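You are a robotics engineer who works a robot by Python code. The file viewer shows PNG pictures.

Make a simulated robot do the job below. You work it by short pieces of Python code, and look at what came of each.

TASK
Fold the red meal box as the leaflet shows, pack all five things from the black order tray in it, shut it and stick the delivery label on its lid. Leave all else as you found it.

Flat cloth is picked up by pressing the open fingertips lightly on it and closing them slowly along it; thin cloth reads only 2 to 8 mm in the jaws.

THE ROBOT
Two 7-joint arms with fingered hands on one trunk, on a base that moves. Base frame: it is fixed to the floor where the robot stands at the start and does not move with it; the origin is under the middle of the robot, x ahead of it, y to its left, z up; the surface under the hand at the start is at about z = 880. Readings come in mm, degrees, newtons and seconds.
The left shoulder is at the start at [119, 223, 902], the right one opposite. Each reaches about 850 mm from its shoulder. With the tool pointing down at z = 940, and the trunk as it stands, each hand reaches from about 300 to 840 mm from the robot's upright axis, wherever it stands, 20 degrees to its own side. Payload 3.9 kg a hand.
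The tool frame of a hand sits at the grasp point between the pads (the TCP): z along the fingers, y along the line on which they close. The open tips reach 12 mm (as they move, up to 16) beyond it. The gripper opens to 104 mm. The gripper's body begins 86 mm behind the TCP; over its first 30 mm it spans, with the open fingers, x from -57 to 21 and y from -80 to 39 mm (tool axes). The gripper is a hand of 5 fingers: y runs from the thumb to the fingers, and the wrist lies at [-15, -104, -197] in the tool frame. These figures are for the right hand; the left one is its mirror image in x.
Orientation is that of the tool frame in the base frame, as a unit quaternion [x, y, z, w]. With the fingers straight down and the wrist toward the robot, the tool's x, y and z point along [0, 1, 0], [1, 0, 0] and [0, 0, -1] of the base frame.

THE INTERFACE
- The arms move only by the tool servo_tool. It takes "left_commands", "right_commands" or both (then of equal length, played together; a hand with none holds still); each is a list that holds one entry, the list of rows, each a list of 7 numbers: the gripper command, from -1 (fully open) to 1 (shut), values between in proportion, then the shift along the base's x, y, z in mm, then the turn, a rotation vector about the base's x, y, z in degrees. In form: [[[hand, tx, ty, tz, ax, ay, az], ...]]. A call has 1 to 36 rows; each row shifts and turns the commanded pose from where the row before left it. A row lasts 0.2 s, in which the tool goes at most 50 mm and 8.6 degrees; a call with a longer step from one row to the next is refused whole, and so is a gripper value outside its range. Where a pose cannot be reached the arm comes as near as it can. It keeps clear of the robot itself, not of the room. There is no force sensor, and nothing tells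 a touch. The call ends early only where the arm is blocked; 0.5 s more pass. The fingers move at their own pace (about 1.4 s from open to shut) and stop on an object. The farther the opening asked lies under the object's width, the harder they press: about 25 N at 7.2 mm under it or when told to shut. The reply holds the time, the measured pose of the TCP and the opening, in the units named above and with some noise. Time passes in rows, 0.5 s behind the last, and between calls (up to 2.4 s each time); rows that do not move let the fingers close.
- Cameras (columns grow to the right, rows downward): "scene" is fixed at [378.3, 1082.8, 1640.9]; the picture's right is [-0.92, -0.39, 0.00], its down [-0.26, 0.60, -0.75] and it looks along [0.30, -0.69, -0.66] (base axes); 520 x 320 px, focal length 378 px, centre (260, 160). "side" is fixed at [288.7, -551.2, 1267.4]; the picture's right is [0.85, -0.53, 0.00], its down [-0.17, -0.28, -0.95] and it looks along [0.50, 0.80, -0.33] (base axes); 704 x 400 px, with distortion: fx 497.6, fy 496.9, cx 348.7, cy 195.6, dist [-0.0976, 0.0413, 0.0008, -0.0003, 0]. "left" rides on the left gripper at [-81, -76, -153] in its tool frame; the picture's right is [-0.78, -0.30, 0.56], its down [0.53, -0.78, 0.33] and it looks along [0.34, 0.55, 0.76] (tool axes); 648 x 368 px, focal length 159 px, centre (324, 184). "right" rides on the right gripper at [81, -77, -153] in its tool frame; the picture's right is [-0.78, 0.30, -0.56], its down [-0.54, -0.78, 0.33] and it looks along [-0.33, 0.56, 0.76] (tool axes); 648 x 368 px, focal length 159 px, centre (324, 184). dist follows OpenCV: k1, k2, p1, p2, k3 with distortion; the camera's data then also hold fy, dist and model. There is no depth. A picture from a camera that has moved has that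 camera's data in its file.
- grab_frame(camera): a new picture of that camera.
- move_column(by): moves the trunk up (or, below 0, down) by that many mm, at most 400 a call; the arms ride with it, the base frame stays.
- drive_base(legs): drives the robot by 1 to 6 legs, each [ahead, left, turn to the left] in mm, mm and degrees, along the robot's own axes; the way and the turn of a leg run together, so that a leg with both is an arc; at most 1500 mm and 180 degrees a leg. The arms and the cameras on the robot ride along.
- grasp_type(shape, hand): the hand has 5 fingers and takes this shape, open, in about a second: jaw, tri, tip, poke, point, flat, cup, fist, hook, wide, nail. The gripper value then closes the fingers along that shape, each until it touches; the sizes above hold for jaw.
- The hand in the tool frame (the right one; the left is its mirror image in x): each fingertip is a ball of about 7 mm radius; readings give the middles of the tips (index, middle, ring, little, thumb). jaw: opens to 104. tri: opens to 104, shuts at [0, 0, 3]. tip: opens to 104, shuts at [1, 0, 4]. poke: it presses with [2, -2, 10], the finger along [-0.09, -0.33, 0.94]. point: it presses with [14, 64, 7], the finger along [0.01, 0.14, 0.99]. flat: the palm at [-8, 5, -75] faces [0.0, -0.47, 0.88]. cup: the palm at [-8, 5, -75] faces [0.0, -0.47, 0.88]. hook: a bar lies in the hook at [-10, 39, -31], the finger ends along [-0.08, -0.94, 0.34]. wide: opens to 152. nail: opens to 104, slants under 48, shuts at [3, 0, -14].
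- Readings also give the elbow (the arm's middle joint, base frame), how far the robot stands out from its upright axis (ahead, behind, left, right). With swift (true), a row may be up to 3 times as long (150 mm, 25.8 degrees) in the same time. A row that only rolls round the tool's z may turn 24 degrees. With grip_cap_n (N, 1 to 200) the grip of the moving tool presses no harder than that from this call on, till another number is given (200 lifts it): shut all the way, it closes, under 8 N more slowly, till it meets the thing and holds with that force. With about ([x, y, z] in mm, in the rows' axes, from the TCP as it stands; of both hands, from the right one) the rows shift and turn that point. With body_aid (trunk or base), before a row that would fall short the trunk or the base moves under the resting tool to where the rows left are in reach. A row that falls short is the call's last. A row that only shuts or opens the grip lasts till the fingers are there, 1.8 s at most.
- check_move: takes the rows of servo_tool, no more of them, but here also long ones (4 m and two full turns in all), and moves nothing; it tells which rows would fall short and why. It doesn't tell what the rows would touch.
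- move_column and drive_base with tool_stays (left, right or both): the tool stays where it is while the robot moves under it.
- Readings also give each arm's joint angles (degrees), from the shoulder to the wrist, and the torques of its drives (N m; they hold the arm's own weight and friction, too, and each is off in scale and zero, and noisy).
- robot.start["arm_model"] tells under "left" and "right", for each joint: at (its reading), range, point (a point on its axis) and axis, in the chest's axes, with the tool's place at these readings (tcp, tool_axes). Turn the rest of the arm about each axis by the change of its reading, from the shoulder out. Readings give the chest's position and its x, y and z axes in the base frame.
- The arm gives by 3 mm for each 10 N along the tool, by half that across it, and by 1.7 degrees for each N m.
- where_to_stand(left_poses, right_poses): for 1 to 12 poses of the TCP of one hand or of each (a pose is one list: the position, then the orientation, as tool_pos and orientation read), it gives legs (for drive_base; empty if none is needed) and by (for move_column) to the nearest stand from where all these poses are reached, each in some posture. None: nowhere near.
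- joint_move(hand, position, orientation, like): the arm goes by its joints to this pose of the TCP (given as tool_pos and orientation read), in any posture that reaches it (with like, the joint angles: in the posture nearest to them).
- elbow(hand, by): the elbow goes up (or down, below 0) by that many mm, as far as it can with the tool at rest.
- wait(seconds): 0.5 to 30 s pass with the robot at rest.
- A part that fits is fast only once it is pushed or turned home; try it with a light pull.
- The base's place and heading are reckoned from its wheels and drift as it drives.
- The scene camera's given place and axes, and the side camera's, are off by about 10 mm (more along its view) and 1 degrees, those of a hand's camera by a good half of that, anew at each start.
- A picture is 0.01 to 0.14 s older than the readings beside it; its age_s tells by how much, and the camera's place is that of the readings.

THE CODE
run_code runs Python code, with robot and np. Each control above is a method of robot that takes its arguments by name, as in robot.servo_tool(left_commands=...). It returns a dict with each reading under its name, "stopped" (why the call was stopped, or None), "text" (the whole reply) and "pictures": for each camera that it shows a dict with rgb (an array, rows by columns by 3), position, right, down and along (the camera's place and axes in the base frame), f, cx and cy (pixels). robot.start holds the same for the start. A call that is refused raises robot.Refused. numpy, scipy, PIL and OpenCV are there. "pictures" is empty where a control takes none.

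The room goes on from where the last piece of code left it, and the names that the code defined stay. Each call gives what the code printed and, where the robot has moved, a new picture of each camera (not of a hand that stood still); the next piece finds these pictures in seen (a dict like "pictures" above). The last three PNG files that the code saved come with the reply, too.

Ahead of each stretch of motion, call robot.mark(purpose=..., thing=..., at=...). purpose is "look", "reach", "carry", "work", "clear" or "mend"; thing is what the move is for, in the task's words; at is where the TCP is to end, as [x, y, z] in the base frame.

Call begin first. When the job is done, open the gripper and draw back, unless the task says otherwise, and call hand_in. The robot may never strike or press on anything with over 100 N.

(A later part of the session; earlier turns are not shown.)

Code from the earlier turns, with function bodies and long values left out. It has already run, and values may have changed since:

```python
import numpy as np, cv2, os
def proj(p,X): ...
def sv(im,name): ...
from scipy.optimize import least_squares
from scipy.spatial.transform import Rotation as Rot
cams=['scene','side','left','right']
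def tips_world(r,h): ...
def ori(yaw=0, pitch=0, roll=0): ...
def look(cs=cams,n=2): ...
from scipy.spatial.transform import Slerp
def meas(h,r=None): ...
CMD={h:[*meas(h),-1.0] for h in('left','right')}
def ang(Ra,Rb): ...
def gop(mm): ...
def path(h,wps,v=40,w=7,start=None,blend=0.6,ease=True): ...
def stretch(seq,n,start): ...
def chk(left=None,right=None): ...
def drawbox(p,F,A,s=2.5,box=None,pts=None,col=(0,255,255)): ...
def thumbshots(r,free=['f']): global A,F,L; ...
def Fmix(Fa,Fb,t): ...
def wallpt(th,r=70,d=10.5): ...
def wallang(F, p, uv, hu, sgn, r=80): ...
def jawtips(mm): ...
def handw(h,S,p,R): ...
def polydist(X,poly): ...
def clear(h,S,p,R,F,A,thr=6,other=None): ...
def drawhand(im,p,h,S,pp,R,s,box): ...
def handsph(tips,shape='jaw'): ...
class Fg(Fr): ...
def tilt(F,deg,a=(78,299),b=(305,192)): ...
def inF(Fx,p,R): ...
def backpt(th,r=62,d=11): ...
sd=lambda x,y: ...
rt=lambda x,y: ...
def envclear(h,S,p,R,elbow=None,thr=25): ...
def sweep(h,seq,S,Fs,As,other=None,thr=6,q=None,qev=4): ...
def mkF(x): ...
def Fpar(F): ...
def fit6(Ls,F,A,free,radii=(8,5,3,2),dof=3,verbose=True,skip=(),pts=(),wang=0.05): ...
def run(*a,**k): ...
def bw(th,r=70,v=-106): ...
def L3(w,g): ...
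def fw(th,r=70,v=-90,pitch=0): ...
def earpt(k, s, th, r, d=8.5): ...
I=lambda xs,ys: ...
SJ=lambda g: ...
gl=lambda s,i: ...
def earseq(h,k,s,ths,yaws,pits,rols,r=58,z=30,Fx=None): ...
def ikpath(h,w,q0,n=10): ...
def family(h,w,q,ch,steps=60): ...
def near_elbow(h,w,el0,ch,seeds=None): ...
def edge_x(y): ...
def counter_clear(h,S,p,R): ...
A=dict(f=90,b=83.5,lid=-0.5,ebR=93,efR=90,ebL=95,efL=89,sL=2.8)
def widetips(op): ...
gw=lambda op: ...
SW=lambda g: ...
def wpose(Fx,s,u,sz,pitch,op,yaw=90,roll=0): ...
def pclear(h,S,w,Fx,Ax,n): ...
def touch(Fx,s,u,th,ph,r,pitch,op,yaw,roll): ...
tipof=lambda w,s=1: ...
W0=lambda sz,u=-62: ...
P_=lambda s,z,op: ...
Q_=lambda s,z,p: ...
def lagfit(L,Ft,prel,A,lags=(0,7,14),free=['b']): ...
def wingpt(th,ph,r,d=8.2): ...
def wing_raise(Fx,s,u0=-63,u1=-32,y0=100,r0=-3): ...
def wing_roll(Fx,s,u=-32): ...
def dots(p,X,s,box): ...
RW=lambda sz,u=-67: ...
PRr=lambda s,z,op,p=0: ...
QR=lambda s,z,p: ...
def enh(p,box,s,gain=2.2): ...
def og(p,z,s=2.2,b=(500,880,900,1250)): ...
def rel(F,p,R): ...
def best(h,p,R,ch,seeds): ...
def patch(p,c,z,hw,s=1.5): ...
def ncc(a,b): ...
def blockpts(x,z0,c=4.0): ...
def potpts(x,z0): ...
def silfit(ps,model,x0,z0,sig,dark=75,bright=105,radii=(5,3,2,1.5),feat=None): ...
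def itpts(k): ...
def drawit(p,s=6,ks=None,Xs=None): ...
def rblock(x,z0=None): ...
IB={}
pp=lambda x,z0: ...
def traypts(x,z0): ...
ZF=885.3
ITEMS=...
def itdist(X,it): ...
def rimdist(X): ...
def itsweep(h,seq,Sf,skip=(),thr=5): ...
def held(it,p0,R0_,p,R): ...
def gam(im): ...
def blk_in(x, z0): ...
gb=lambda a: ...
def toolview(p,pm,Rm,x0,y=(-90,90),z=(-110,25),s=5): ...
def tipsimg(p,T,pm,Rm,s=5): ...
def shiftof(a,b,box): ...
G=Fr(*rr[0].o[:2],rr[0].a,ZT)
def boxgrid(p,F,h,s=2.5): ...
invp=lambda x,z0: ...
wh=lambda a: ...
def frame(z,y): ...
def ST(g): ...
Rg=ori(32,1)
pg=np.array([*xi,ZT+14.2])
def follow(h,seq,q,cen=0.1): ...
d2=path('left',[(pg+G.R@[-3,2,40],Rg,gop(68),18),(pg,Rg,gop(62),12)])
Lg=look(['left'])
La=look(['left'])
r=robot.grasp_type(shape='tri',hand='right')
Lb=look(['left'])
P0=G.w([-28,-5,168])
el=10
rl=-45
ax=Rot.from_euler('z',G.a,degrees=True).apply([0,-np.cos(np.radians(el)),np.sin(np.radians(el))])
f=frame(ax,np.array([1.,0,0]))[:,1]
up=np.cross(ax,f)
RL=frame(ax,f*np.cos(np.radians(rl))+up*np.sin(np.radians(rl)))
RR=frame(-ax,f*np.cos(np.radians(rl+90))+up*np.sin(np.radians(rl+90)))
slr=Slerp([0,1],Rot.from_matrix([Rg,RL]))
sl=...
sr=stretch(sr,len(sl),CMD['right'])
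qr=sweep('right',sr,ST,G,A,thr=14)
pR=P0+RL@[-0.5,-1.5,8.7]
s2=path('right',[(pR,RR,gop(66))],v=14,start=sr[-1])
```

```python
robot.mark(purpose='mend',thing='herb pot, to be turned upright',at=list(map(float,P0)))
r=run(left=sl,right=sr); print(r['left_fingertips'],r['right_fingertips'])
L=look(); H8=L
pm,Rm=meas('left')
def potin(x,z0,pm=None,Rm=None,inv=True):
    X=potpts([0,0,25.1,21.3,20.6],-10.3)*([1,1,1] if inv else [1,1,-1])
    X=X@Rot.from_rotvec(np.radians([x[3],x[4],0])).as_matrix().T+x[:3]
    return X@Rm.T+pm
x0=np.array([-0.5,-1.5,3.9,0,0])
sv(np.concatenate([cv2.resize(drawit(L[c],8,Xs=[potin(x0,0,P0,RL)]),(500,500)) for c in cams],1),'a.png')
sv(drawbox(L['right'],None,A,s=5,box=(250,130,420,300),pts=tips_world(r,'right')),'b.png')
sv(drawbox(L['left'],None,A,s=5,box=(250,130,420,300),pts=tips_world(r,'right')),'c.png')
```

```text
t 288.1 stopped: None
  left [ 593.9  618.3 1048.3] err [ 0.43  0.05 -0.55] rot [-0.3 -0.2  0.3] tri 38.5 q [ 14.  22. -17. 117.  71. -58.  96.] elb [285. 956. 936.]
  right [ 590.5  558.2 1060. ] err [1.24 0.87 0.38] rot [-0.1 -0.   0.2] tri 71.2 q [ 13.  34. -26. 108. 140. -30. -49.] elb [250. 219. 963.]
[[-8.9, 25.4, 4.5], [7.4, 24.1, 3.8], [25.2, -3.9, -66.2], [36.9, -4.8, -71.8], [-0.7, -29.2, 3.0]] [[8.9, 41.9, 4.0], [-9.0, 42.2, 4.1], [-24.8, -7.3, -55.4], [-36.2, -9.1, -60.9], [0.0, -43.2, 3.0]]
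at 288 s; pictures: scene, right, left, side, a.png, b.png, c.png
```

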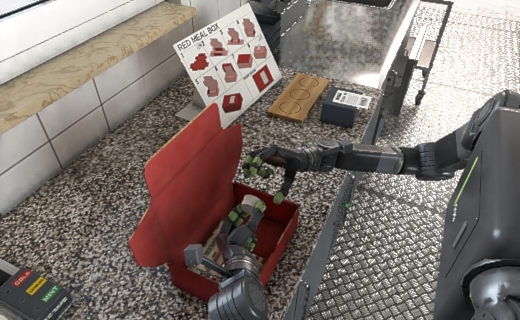

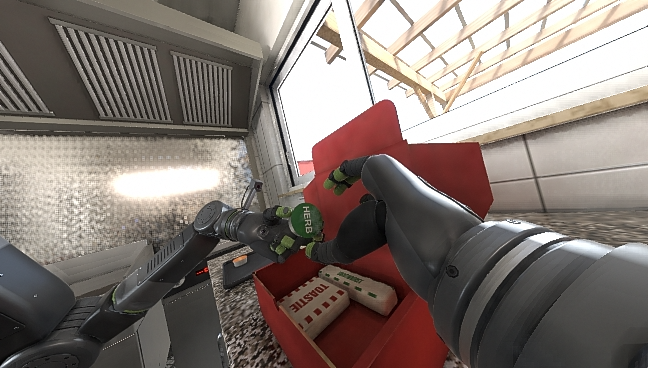

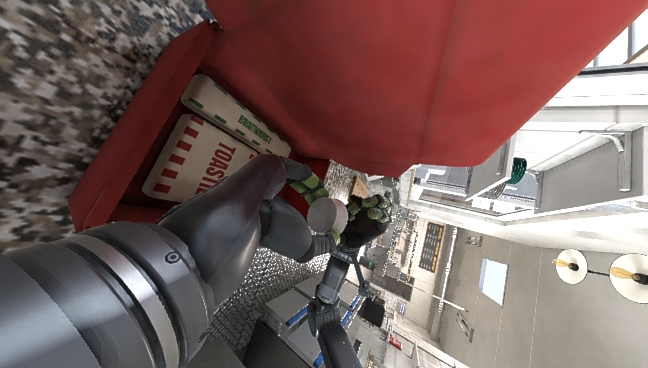

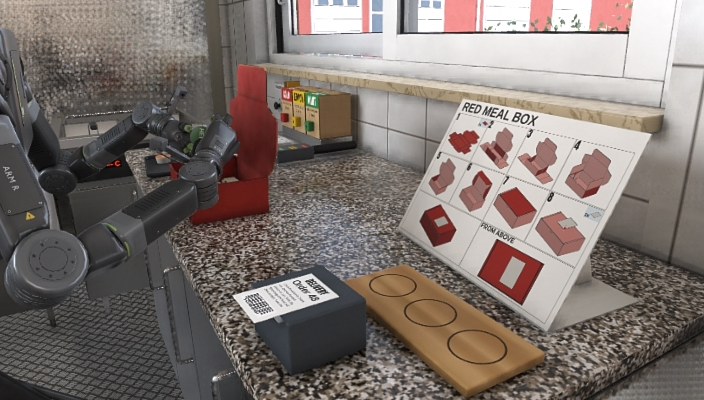

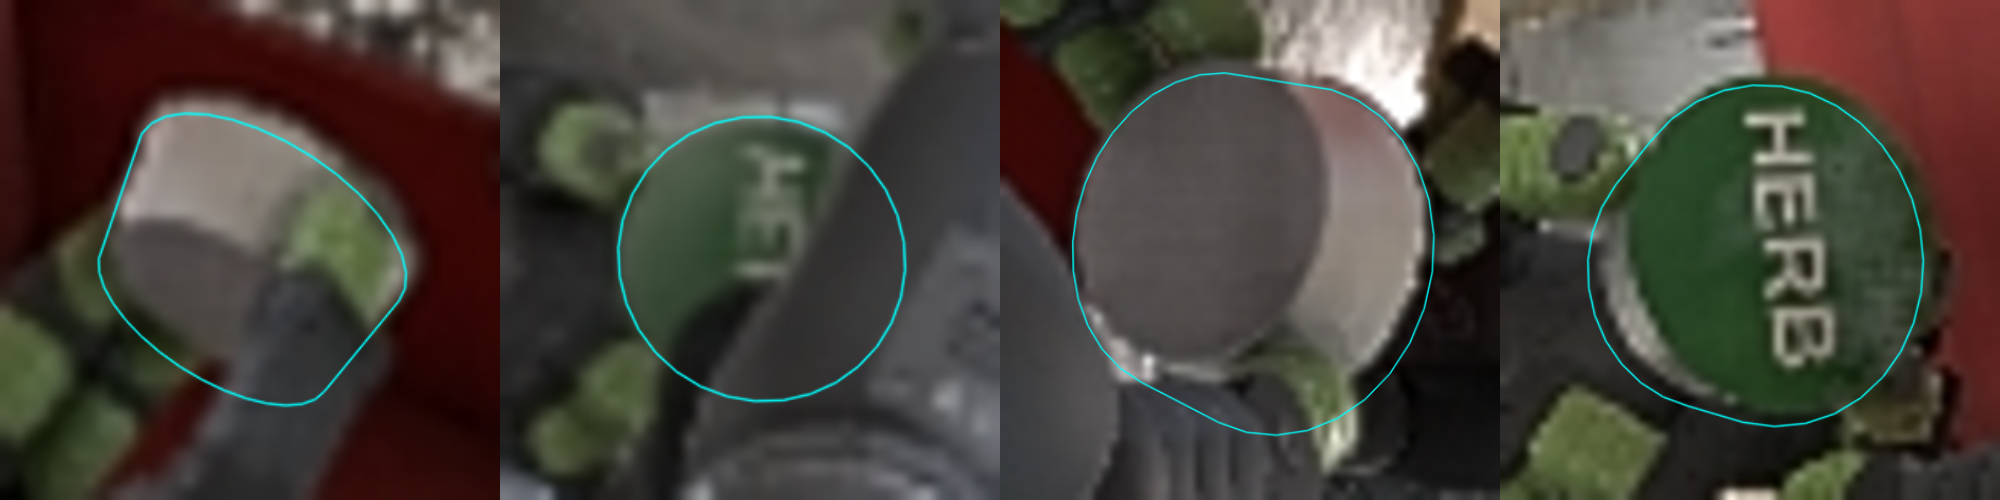

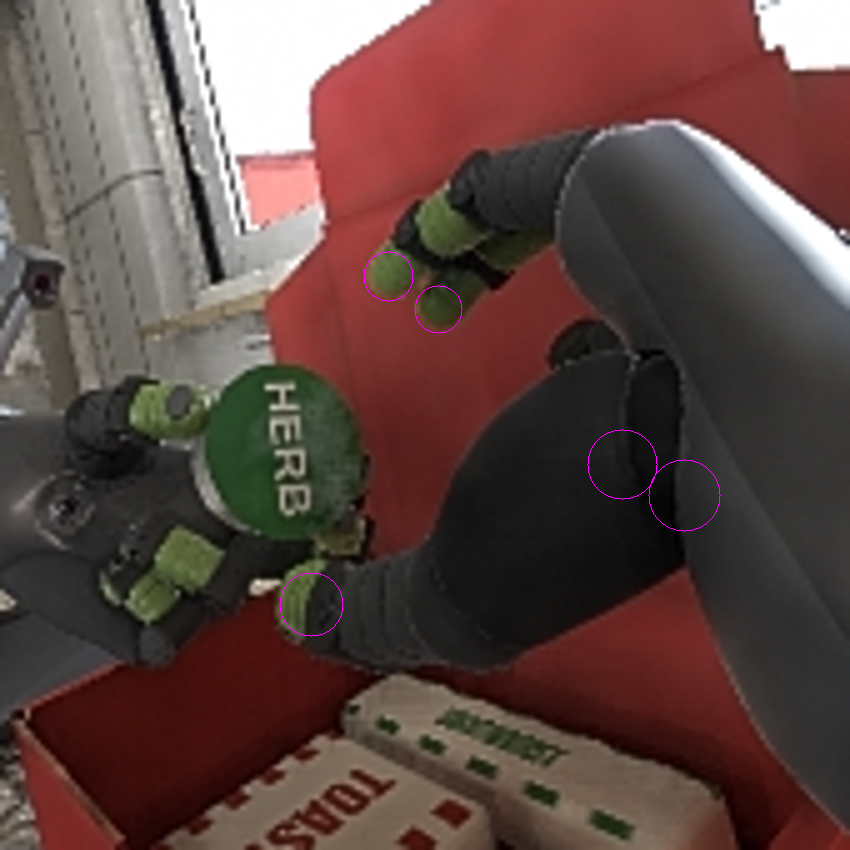

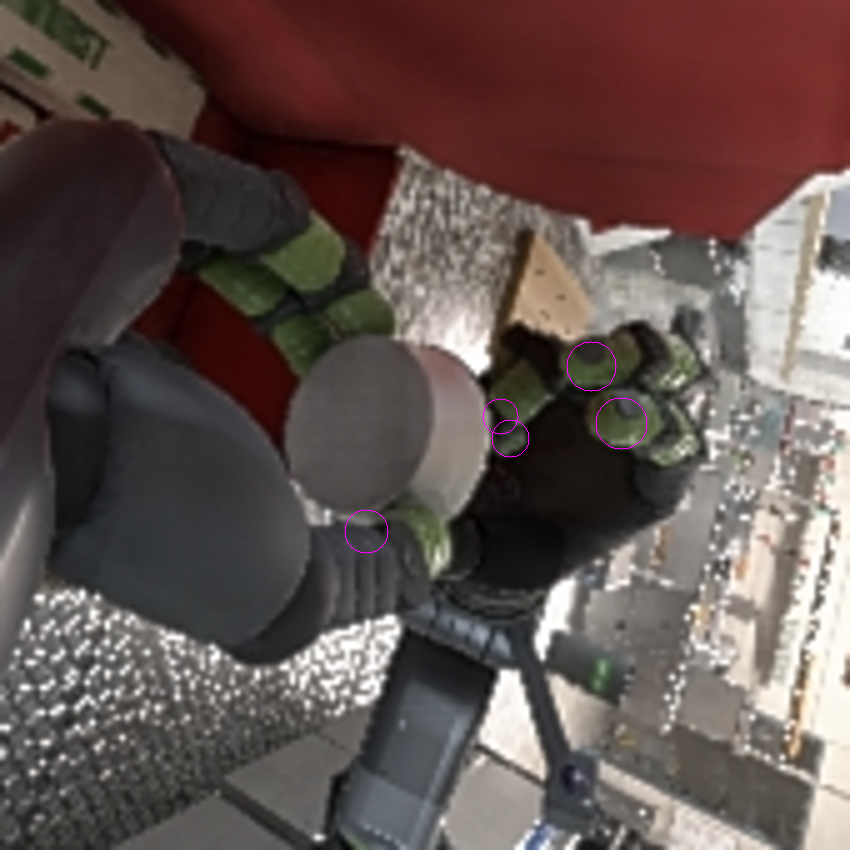

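```python
def rs(c): return np.r_[proj(L['right'],c+ax*10.3)[0]-[306.6,220.4],proj(L['left'],c-ax*10.3)[0]-[321.6,215.2]]
s=least_squares(rs,P0); cpot=s.x; print(RL.T@(cpot-P0),s.fun)
pR=cpot+ax*5.0-RR@[0,-1.5,0]
print(RR.T@(pR-CMD['right'][0]))
s2=path('right',[(pR+ax*22,RR,gop(68),16),(pR,RR,gop(66),10)])
Rp=ori(G.a+90,1); tgt=G.w([-48,-61,18.0])
s3=path('right',[(pR+ax*30+[0,0,-8],RR,1.0,20),(G.w([-44,-58,112]),ori(G.a+86,8),1.0),(G.w([-48,-60,70]),Rp,1.0,24),(tgt,Rp,1.0,14)],start=[pR,RR,1.0],w=6.5,blend=0.9)
chk(right=s2+s3)
sweep('right',s2+s3+[[tgt,Rp,gop(57)]],lambda g:ST(gop(42) if g>.99 else g),G,A,thr=8)
itsweep('right',s3+[[tgt,Rp,gop(57)]],lambda g:ST(gop(42) if g>.99 else g))
```

```text
[-2.07 -0.81  2.78] [ 0.15 -0.18 -0.16  0.09]
[ 0.81  3.57 54.22]
27 rows: every row is in reach
right fingertips at the last pose, as now bent (base frame): [[564.0, 606.0, 895.0], [582.0, 605.0, 895.0], [595.0, 554.0, 954.0], [606.0, 552.0, 959.0], [567.0, 521.0, 895.0]]
0 [ 590.  564. 1059.] [ 10.  26. -18. 108. 123. -36. -37.]   
4 [ 595.  607. 1054.] [  8.  12. -14. 107. 106. -42. -30.]   
8 [ 591.  580. 1046.] [ 10.  16. -11. 107. 106. -48. -30.]   
12 [ 585.  576. 1028.] [ 21.  26. -19. 107.  99. -57. -29.]   
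16 [ 580.  571. 1010.] [ 37.  34. -34. 108.  92. -63. -27.]   
20 [573. 566. 986.] [ 55.  37. -55. 109.  85. -69. -26.]   
24 [570. 564. 919.] [ 55.  35. -65. 104.  82. -66. -31.]  thumb-iR:7 
25 [570. 564. 906.]   thumb-iR:7 
26 [570. 564. 899.]   idx-base:5 mid-base:5 thumb-base:3 thumb-iR:7 thumb-table:5 
27 [570. 564. 899.] [ 53.  35. -65. 103.  80. -65. -32.]  idx-base:5 mid-base:5 thumb-base:3 thumb-iR:3 thumb-table:5 
  it 21 [570. 564. 899.] mid-toastie:3.6
at 288 s; pictures: scene, side
```

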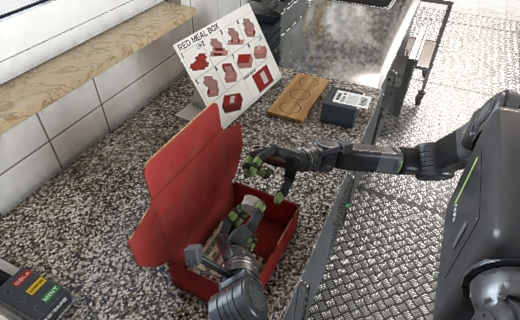

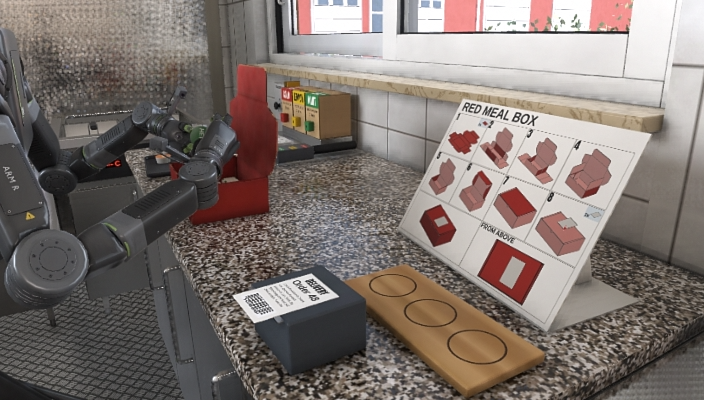

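```python
CMD['right'][0]=CMD['right'][0]+[1.3,0.2,-0.2]
s2=path('right',[(pR+ax*22,RR,gop(68),16),(pR,RR,gop(66),10)])
robot.mark(purpose='mend',thing='herb pot, to be turned upright',at=list(map(float,pR)))
r=run(right=s2); print(r['left_fingertips'],r['right_fingertips'])
L=look()
TR=tips_world(r,'right'); print((TR-cpot)@RR)
sv(drawbox(L['right'],None,A,s=6,box=(260,140,400,280),pts=TR),'b.png')
sv(drawbox(L['left'],None,A,s=6,box=(260,140,400,280),pts=TR),'c.png')
sv(gam(drawbox(L['scene'],None,A,s=12,box=(220,170,300,240)).astype(float)),'a.png')
```

```text
t 289.7 stopped: None
  left [ 594.2  618.6 1048.5] err [ 0.73  0.35 -0.35] rot [-0.3 -0.2  0.3] tri 38.5 q [ 14.  22. -17. 117.  71. -58.  96.] elb [285. 956. 936.]
  right [ 594.7  612.5 1054.3] err [-0.19  1.49  1.03] rot [-0.1 -0.   0.2] tri 67.7 q [ 17.  29. -33. 107. 136. -24. -50.] elb [269. 240. 955.]
[[-8.9, 25.4, 4.5], [7.4, 24.1, 3.8], [25.2, -3.9, -66.2], [36.9, -4.8, -71.8], [-0.7, -29.2, 3.0]] [[8.5, 40.0, 3.9], [-8.7, 39.5, 3.6], [-24.8, -7.3, -55.4], [-36.2, -9.1, -60.9], [0.4, -40.4, 2.8]]
[[  9.65  42.18   0.31]
 [ -7.55  41.7    0.02]
 [-23.75  -4.86 -59.14]
 [-35.15  -6.63 -64.64]
 [  1.44 -38.21  -1.08]]
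at 290 s; pictures: scene, right, side, b.png, c.png, a.png
```

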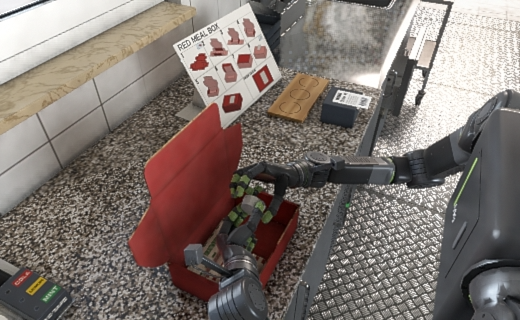

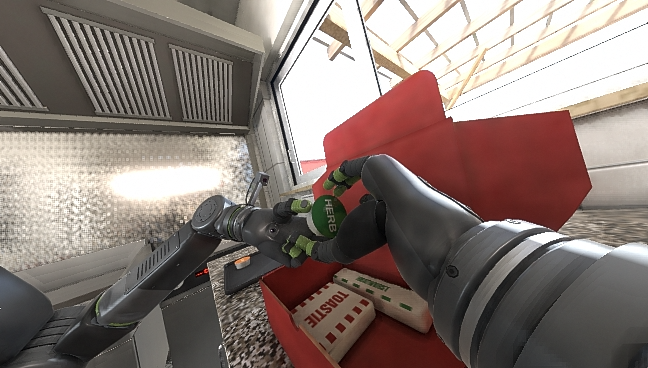

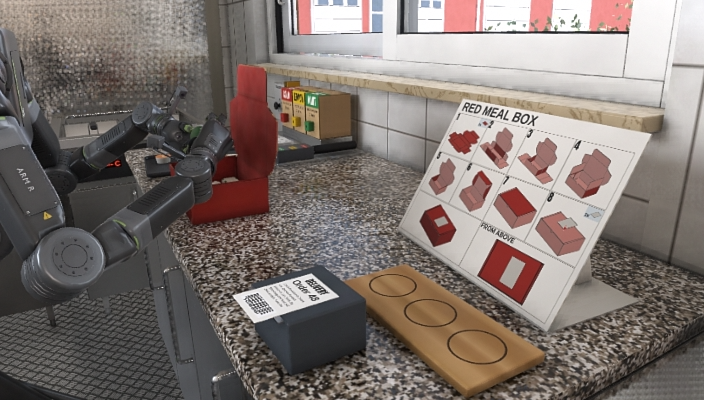

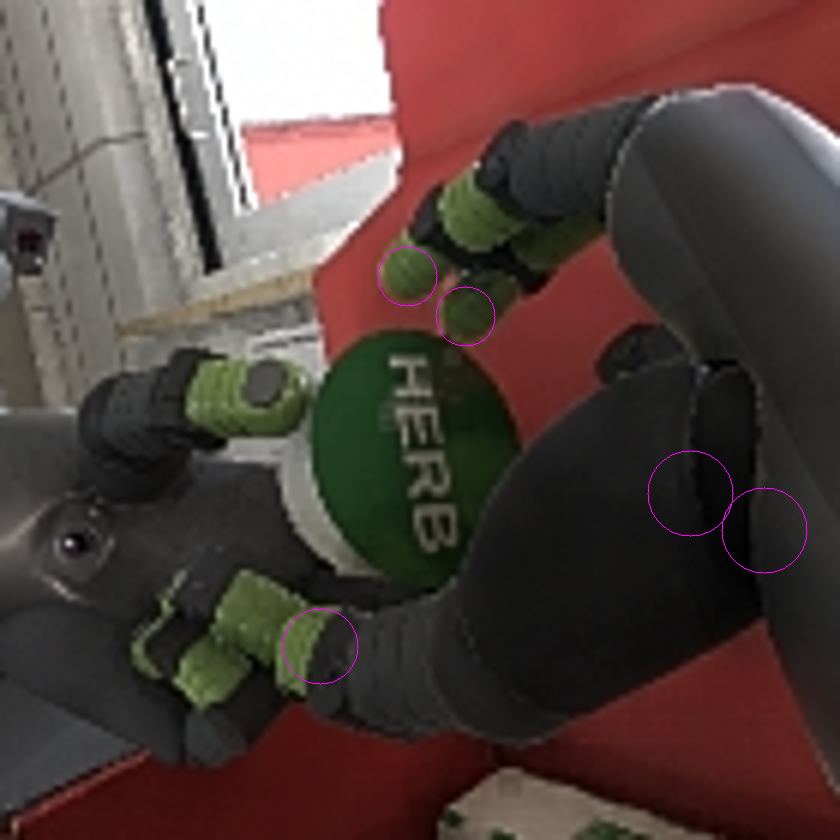

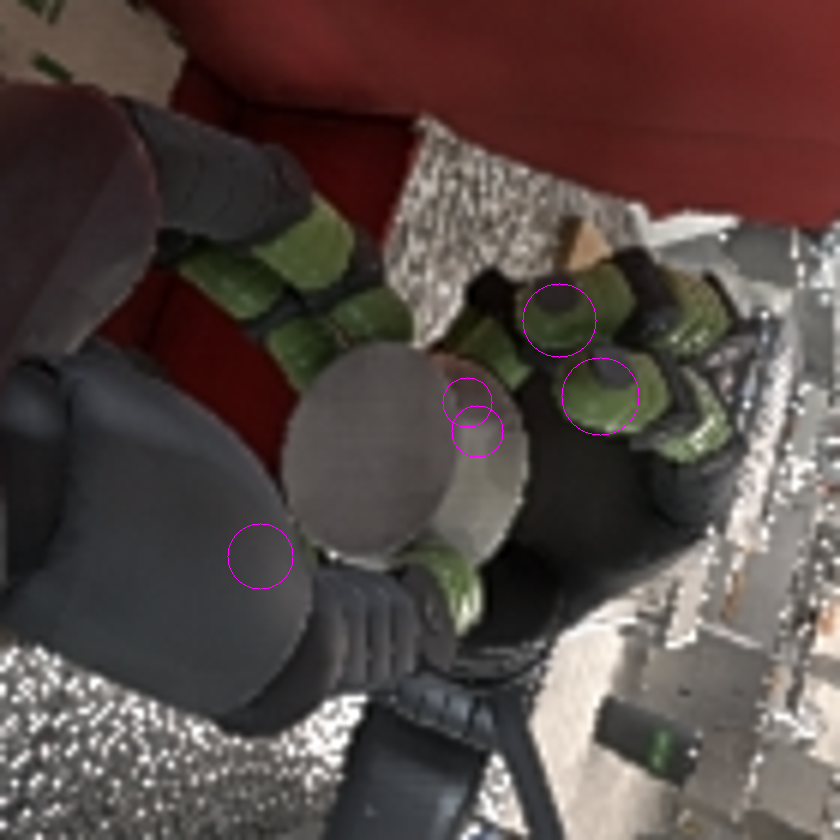

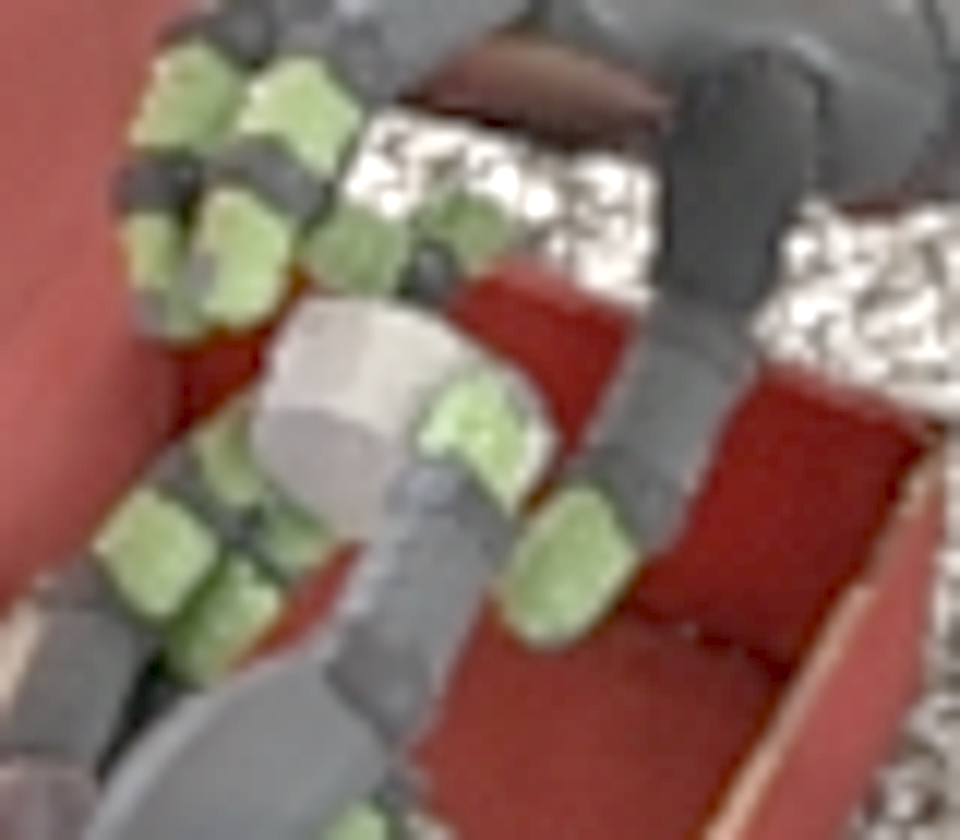

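```python
pR2=pR+ax*0.8
r=run(right=[[pR2,RR,gop(66)],[pR2,RR,1.0]],grip_cap_n=6); print(r['left_fingertips'],r['right_fingertips'])
L=look(); Lg=L
TR=tips_world(r,'right'); print((TR-cpot)@RR)
sv(drawbox(L['right'],None,A,s=6,box=(260,140,400,280),pts=TR),'b.png')
sv(drawbox(L['left'],None,A,s=6,box=(260,140,400,280),pts=TR),'c.png')
sv(gam(drawbox(L['scene'],None,A,s=12,box=(220,170,300,240)).astype(float)),'a.png')
```

```text
t 291.6 stopped: None
  left [ 593.8  618.3 1048.7] err [ 0.33  0.05 -0.15] rot [-0.2 -0.1  0.4] tri 37.0 q [ 14.  22. -17. 118.  71. -58.  96.] elb [285. 956. 936.]
  right [ 594.4  610.7 1053.5] err [-0.43  0.47  0.09] rot [-0.1 -0.   0.2] tri 38.7 q [ 17.  29. -33. 107. 136. -24. -50.] elb [267. 242. 952.]
[[-8.9, 25.4, 4.5], [9.6, 25.4, 4.2], [25.2, -3.9, -66.2], [36.9, -4.8, -71.8], [-0.7, -29.5, 2.2]] [[9.4, 24.5, 4.7], [-9.2, 24.0, 4.0], [-25.5, -7.1, -56.5], [-36.4, -8.0, -62.8], [-0.3, -29.5, 2.8]]
[[  9.88  25.76  -0.6 ]
 [ -8.72  25.29  -1.29]
 [-25.09  -5.57 -61.89]
 [-36.    -6.43 -68.19]
 [  0.11 -28.22  -2.69]]
at 292 s; pictures: scene, right, side, b.png, c.png, a.png
```

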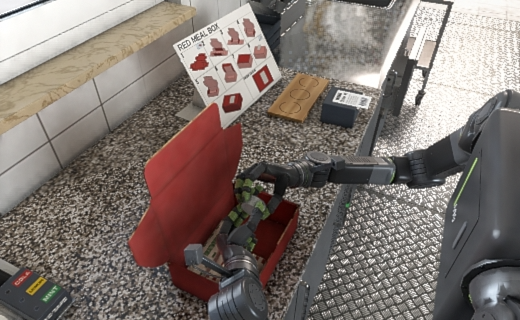

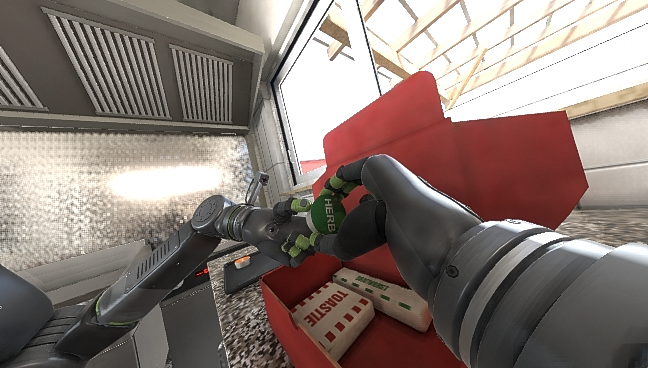

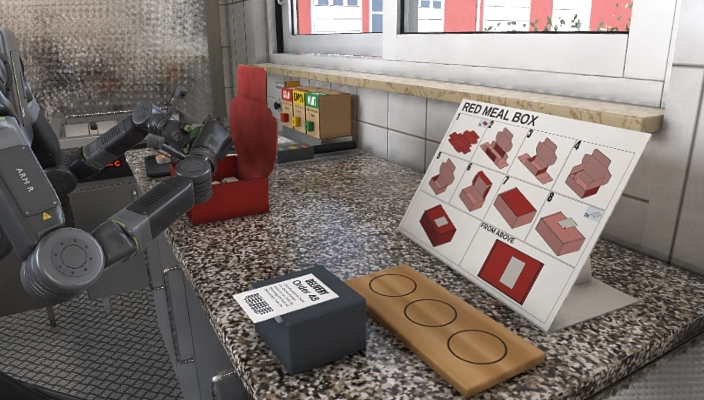

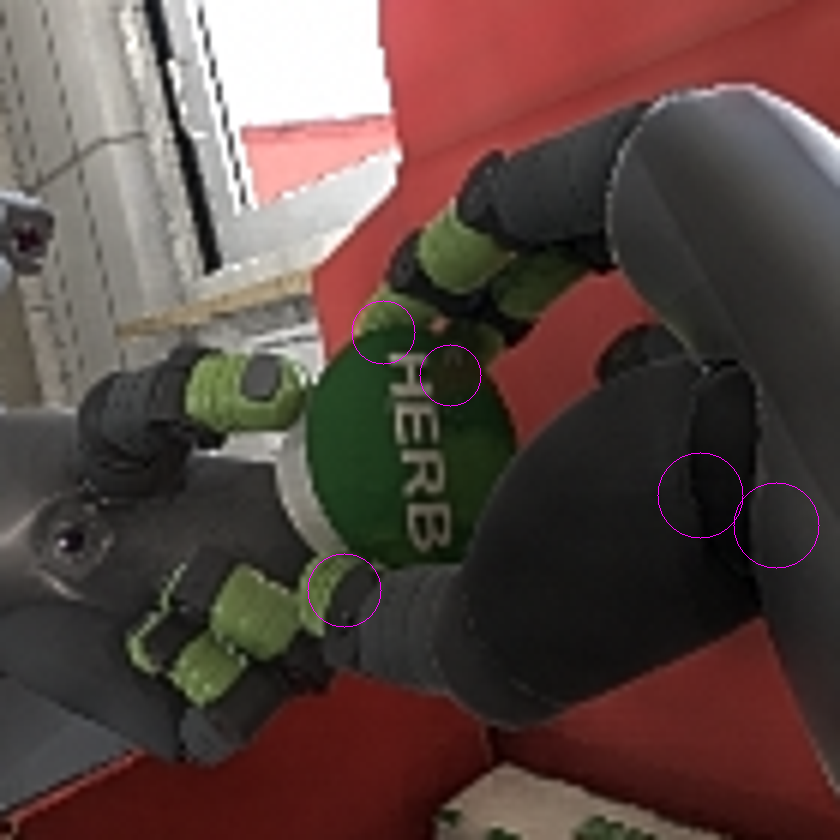

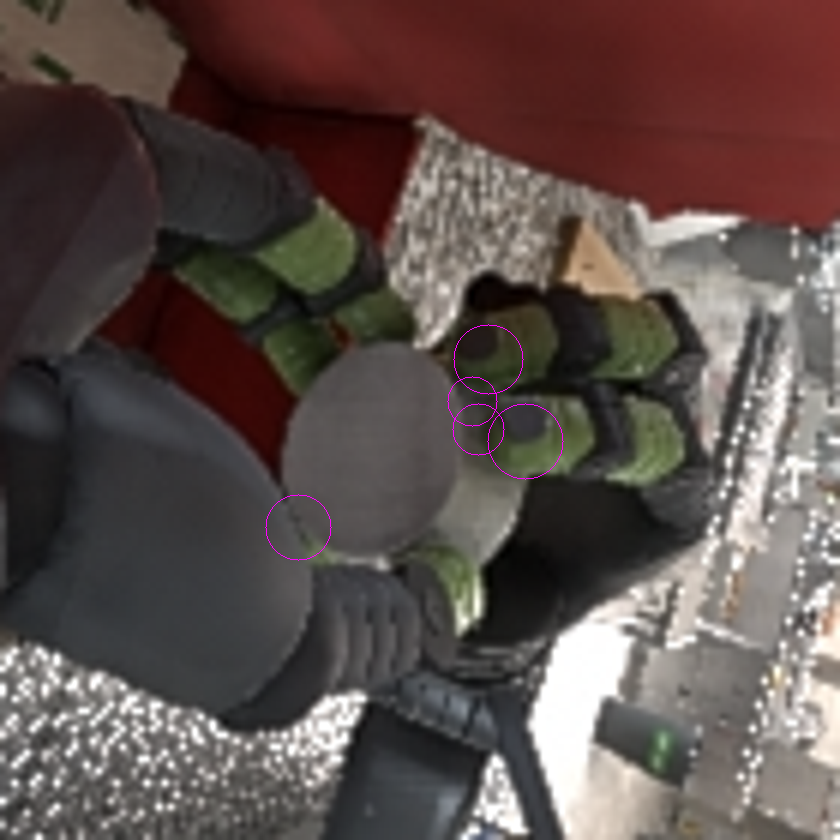

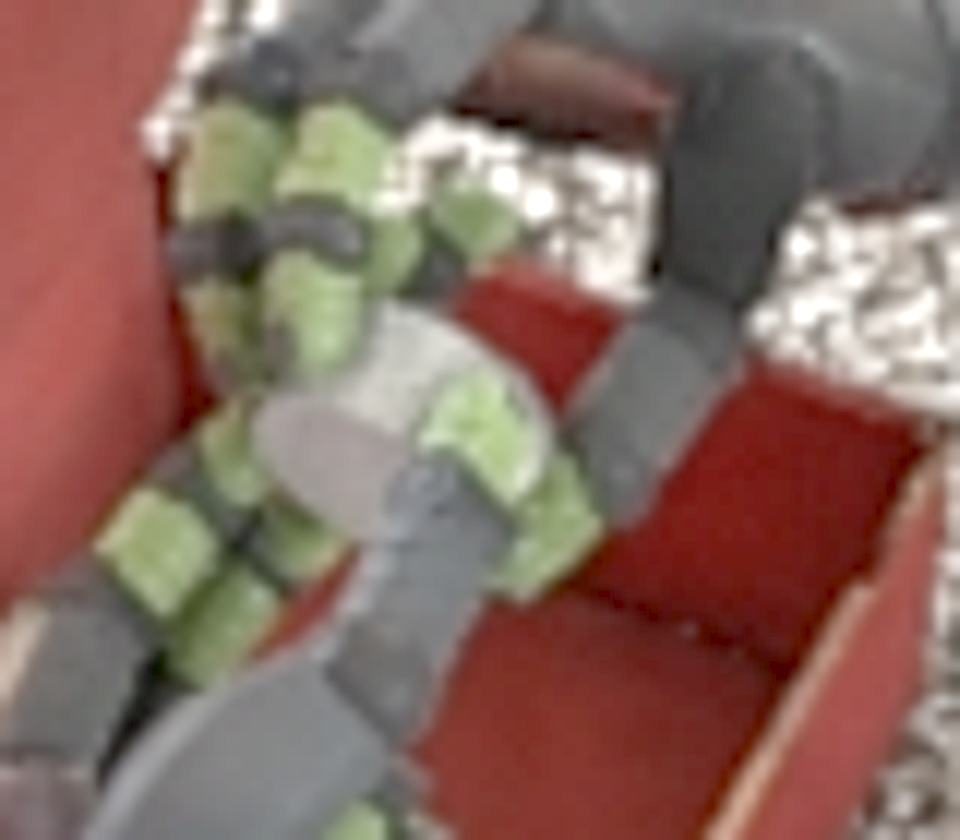

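```python
r=run(left=[[P0,RL,gop(64)]]+path('left',[(P0-ax*30,RL,gop(64),15)],start=[P0,RL,gop(64)])); print(r['left_fingertips'],r['right_fingertips'])
L=look(['right','left'])
sv(np.concatenate([drawbox(p['right'],None,A,s=6,box=(260,140,400,280)) for p in (Lg,L)],1),'a.png')
ITEMS.pop('herb')
it=ITEMS['orange']; Rg=ori(-55,1); pg=np.array([*it['c'],ZF+14.5])-Rg@[0,-1.5,0]
sl=path('left',[(P0-ax*110+[0,0,12],Slerp([0,1],Rot.from_matrix([RL,Rg]))(0.15).as_matrix(),gop(64),35),(np.array([598,1010,1005.]),Slerp([0,1],Rot.from_matrix([RL,Rg]))(0.85).as_matrix(),gop(66)),(pg+[0,-10,55],Rg,gop(66)),(pg+[0,0,36],Rg,gop(66),22)],blend=0.9,w=7.5)
Rp=ori(G.a+90,1); tgt=G.w([-48,-60,18.3])
sr=path('right',[(G.w([-32,-35,160]),Slerp([0,1],Rot.from_matrix([RR,Rp]))(0.2).as_matrix(),1.0,15),(G.w([-46,-58,108]),Slerp([0,1],Rot.from_matrix([RR,Rp]))(0.93).as_matrix(),1.0),(G.w([-48,-59,70]),Rp,1.0,22),(G.w([-48,-60,45]),Rp,1.0,16)],w=6,blend=0.9)
print(len(sl),len(sr),ang(RL,Rg))
sweep('left',sl,ST,G,A,thr=12,other=lambda i:('right',ST(gop(42)),*sr[min(i,len(sr)-1)][:2]))
sweep('right',sr,ST(gop(42)),G,A,thr=8); itsweep('left',sl+path('left',[(pg,Rg,gop(64),14)],start=sl[-1]),ST)
chk(left=sl,right=sr)
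```

```text
t 293.8 stopped: None
  left [ 595.1  646.9 1044.7] err [-0.41 -0.82  1.06] rot [-0.3 -0.2  0.4] tri 65.3 q [ 12.  26. -13. 117.  77. -58.  92.] elb [272. 976. 942.]
  right [ 594.7  610.8 1053.8] err [-0.13  0.57  0.39] rot [-0.1 -0.   0.2] tri 36.6 q [ 17.  29. -33. 107. 136. -24. -50.] elb [272. 241. 952.]
[[-8.3, 39.1, 4.1], [8.9, 38.5, 3.6], [25.2, -6.8, -55.5], [37.0, -7.2, -62.3], [-0.2, -40.8, 2.8]] [[9.1, 22.5, 4.5], [-9.2, 24.0, 4.0], [-25.2, -3.9, -66.3], [-36.7, -5.0, -70.4], [-0.3, -29.5, 2.8]]
20 19 128.66580341598925
0 [ 597.  663. 1043.] [ 14.  31. -15. 115.  83. -57.  88.]   
4 [ 600.  769. 1036.] [ 21.  46. -13. 103. 103. -68.  50.]   
8 [ 600.  861. 1024.] [ 28.  56. -15.  94. 107. -78.  18.]   
12 [ 599.  953. 1012.] [ 31.  65. -19.  89. 108. -81. -13.]   
16 [ 598. 1064.  980.] [ 23.  73. -15.  83. 108. -78. -50.]   
19 [ 598. 1126.  936.] [ 17.  70.  -9.  73. 105. -78. -69.]   
0 [ 594.  607. 1051.] [ 14.  25. -26. 107. 120. -31. -38.]   
4 [ 586.  586. 1035.] [ 20.  26. -20. 107. 101. -52. -28.]   
8 [ 580.  578. 1016.] [ 33.  32. -30. 106.  95. -61. -27.]   
12 [575. 571. 998.] [ 49.  36. -47. 106.  90. -68. -27.]   
16 [570. 566. 950.] [ 58.  35. -63. 106.  84. -69. -28.]   
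18 [570. 565. 926.] [ 56.  36. -65. 104.  82. -66. -30.]   
  it 22 [ 598. 1126.  906.] thumb-orange:3.3
  it 23 [ 598. 1126.  900.] thumb-orange:3.1 thumb-tray:1.9
20 rows: every row is in reach
left fingertips at the last pose, as now bent (base frame): [[614.0, 1090.0, 933.0], [628.0, 1100.0, 932.0], [615.0, 1147.0, 992.0], [624.0, 1155.0, 998.0], [576.0, 1159.0, 932.0]]
right fingertips at the last pose, as now bent (base frame): [[562.0, 589.0, 922.0], [580.0, 589.0, 922.0], [594.0, 558.0, 991.0], [606.0, 556.0, 996.0], [567.0, 535.0, 922.0]]
at 294 s; pictures: scene, left, side, a.png
```

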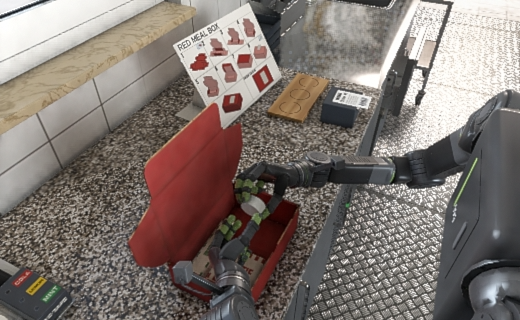

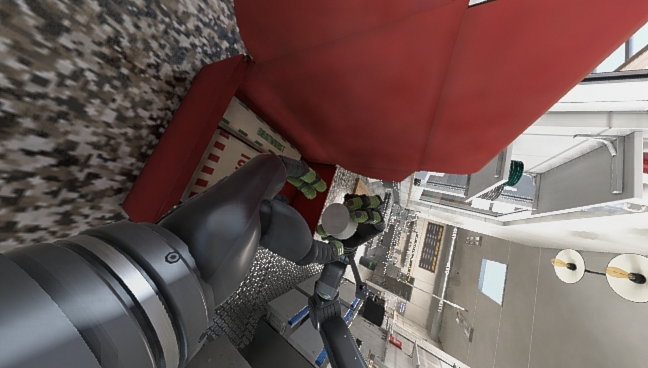

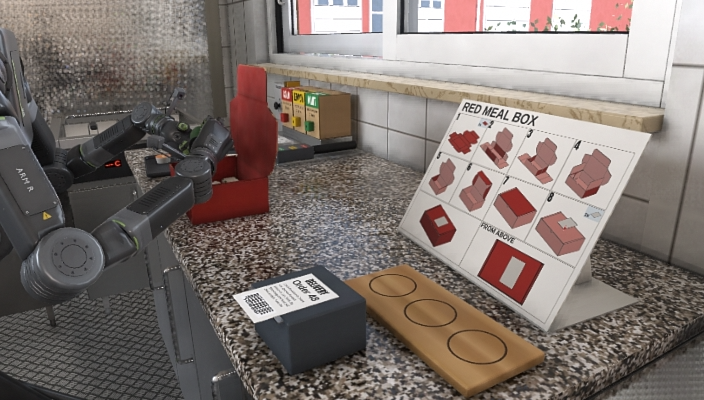

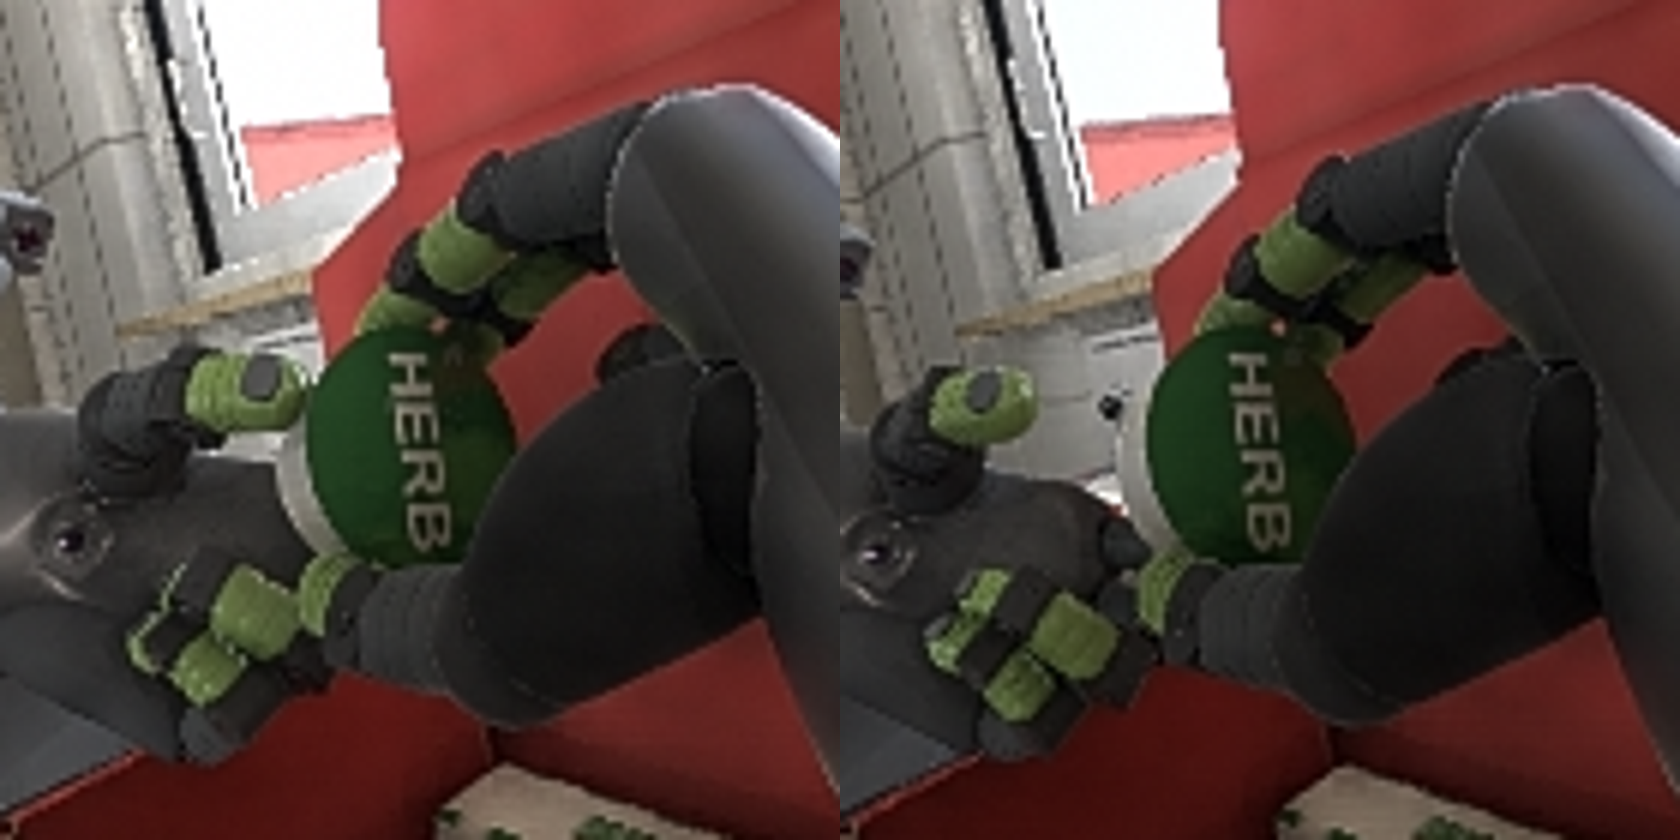

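```python
tgt=G.w([-48,-59.5,19.0])
sr=path('right',[(G.w([-32,-35,160]),Slerp([0,1],Rot.from_matrix([RR,Rp]))(0.2).as_matrix(),1.0,15),(G.w([-46,-57,108]),Slerp([0,1],Rot.from_matrix([RR,Rp]))(0.93).as_matrix(),1.0),(G.w([-48,-59,70]),Rp,1.0,22),(G.w([-48,-59.5,34]),Rp,1.0,18),(tgt,Rp,1.0,9)],w=6.3,blend=0.9)
robot.mark(purpose='carry',thing='herb pot',at=list(map(float,tgt)))
r=run(left=sl,right=sr); print(r['left_fingertips'],r['right_fingertips'])
L=look(); H9=L
xo=silfit([L['left']],pp,IB['orange'],0,[10,10,.1,.1,.1,.1],bright=70,dark=60,radii=(5,3,2,1.5))
sv(drawit(L['left'],6,Xs=[pp(xo,0)]),'a.png')
sv(gam(drawbox(L['scene'],None,A,s=7,box=(170,150,320,310)).astype(float)),'b.png')
sv(gam(drawbox(L['right'],None,A,s=4,box=(200,100,440,330)).astype(float)),'c.png')
```

```text
t 299.0 stopped: None
  left [ 598.8 1126.2  936.2] err [ 1.15 -0.18  0.37] rot [-0.2  0.  -0.3] tri 66.5 q [ 16.  60.   6.  73.  91. -89. -68.] elb [ 266. 1123. 1078.]
  right [569.6 565.9 899.1] err [-0.16  0.65 -0.75] rot [ 0.   0.2 -0.3] tri 36.1 q [ 61.  38. -75. 103.  85. -57. -31.] elb [ 409.  203. 1100.]
[[-7.8, 40.0, 3.4], [7.6, 38.8, 3.9], [25.2, -6.8, -55.5], [37.0, -7.2, -62.3], [-0.2, -40.8, 2.8]] [[9.1, 22.5, 4.5], [-9.2, 24.0, 4.0], [-25.2, -3.9, -66.3], [-36.7, -5.0, -70.4], [-0.3, -29.5, 2.8]]
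[ 596.1 1126.5   25.2   21.    20.6  885.5] [57] med 0.052000000000000005
at 299 s; pictures: scene, right, left, side, a.png, b.png, c.png
```

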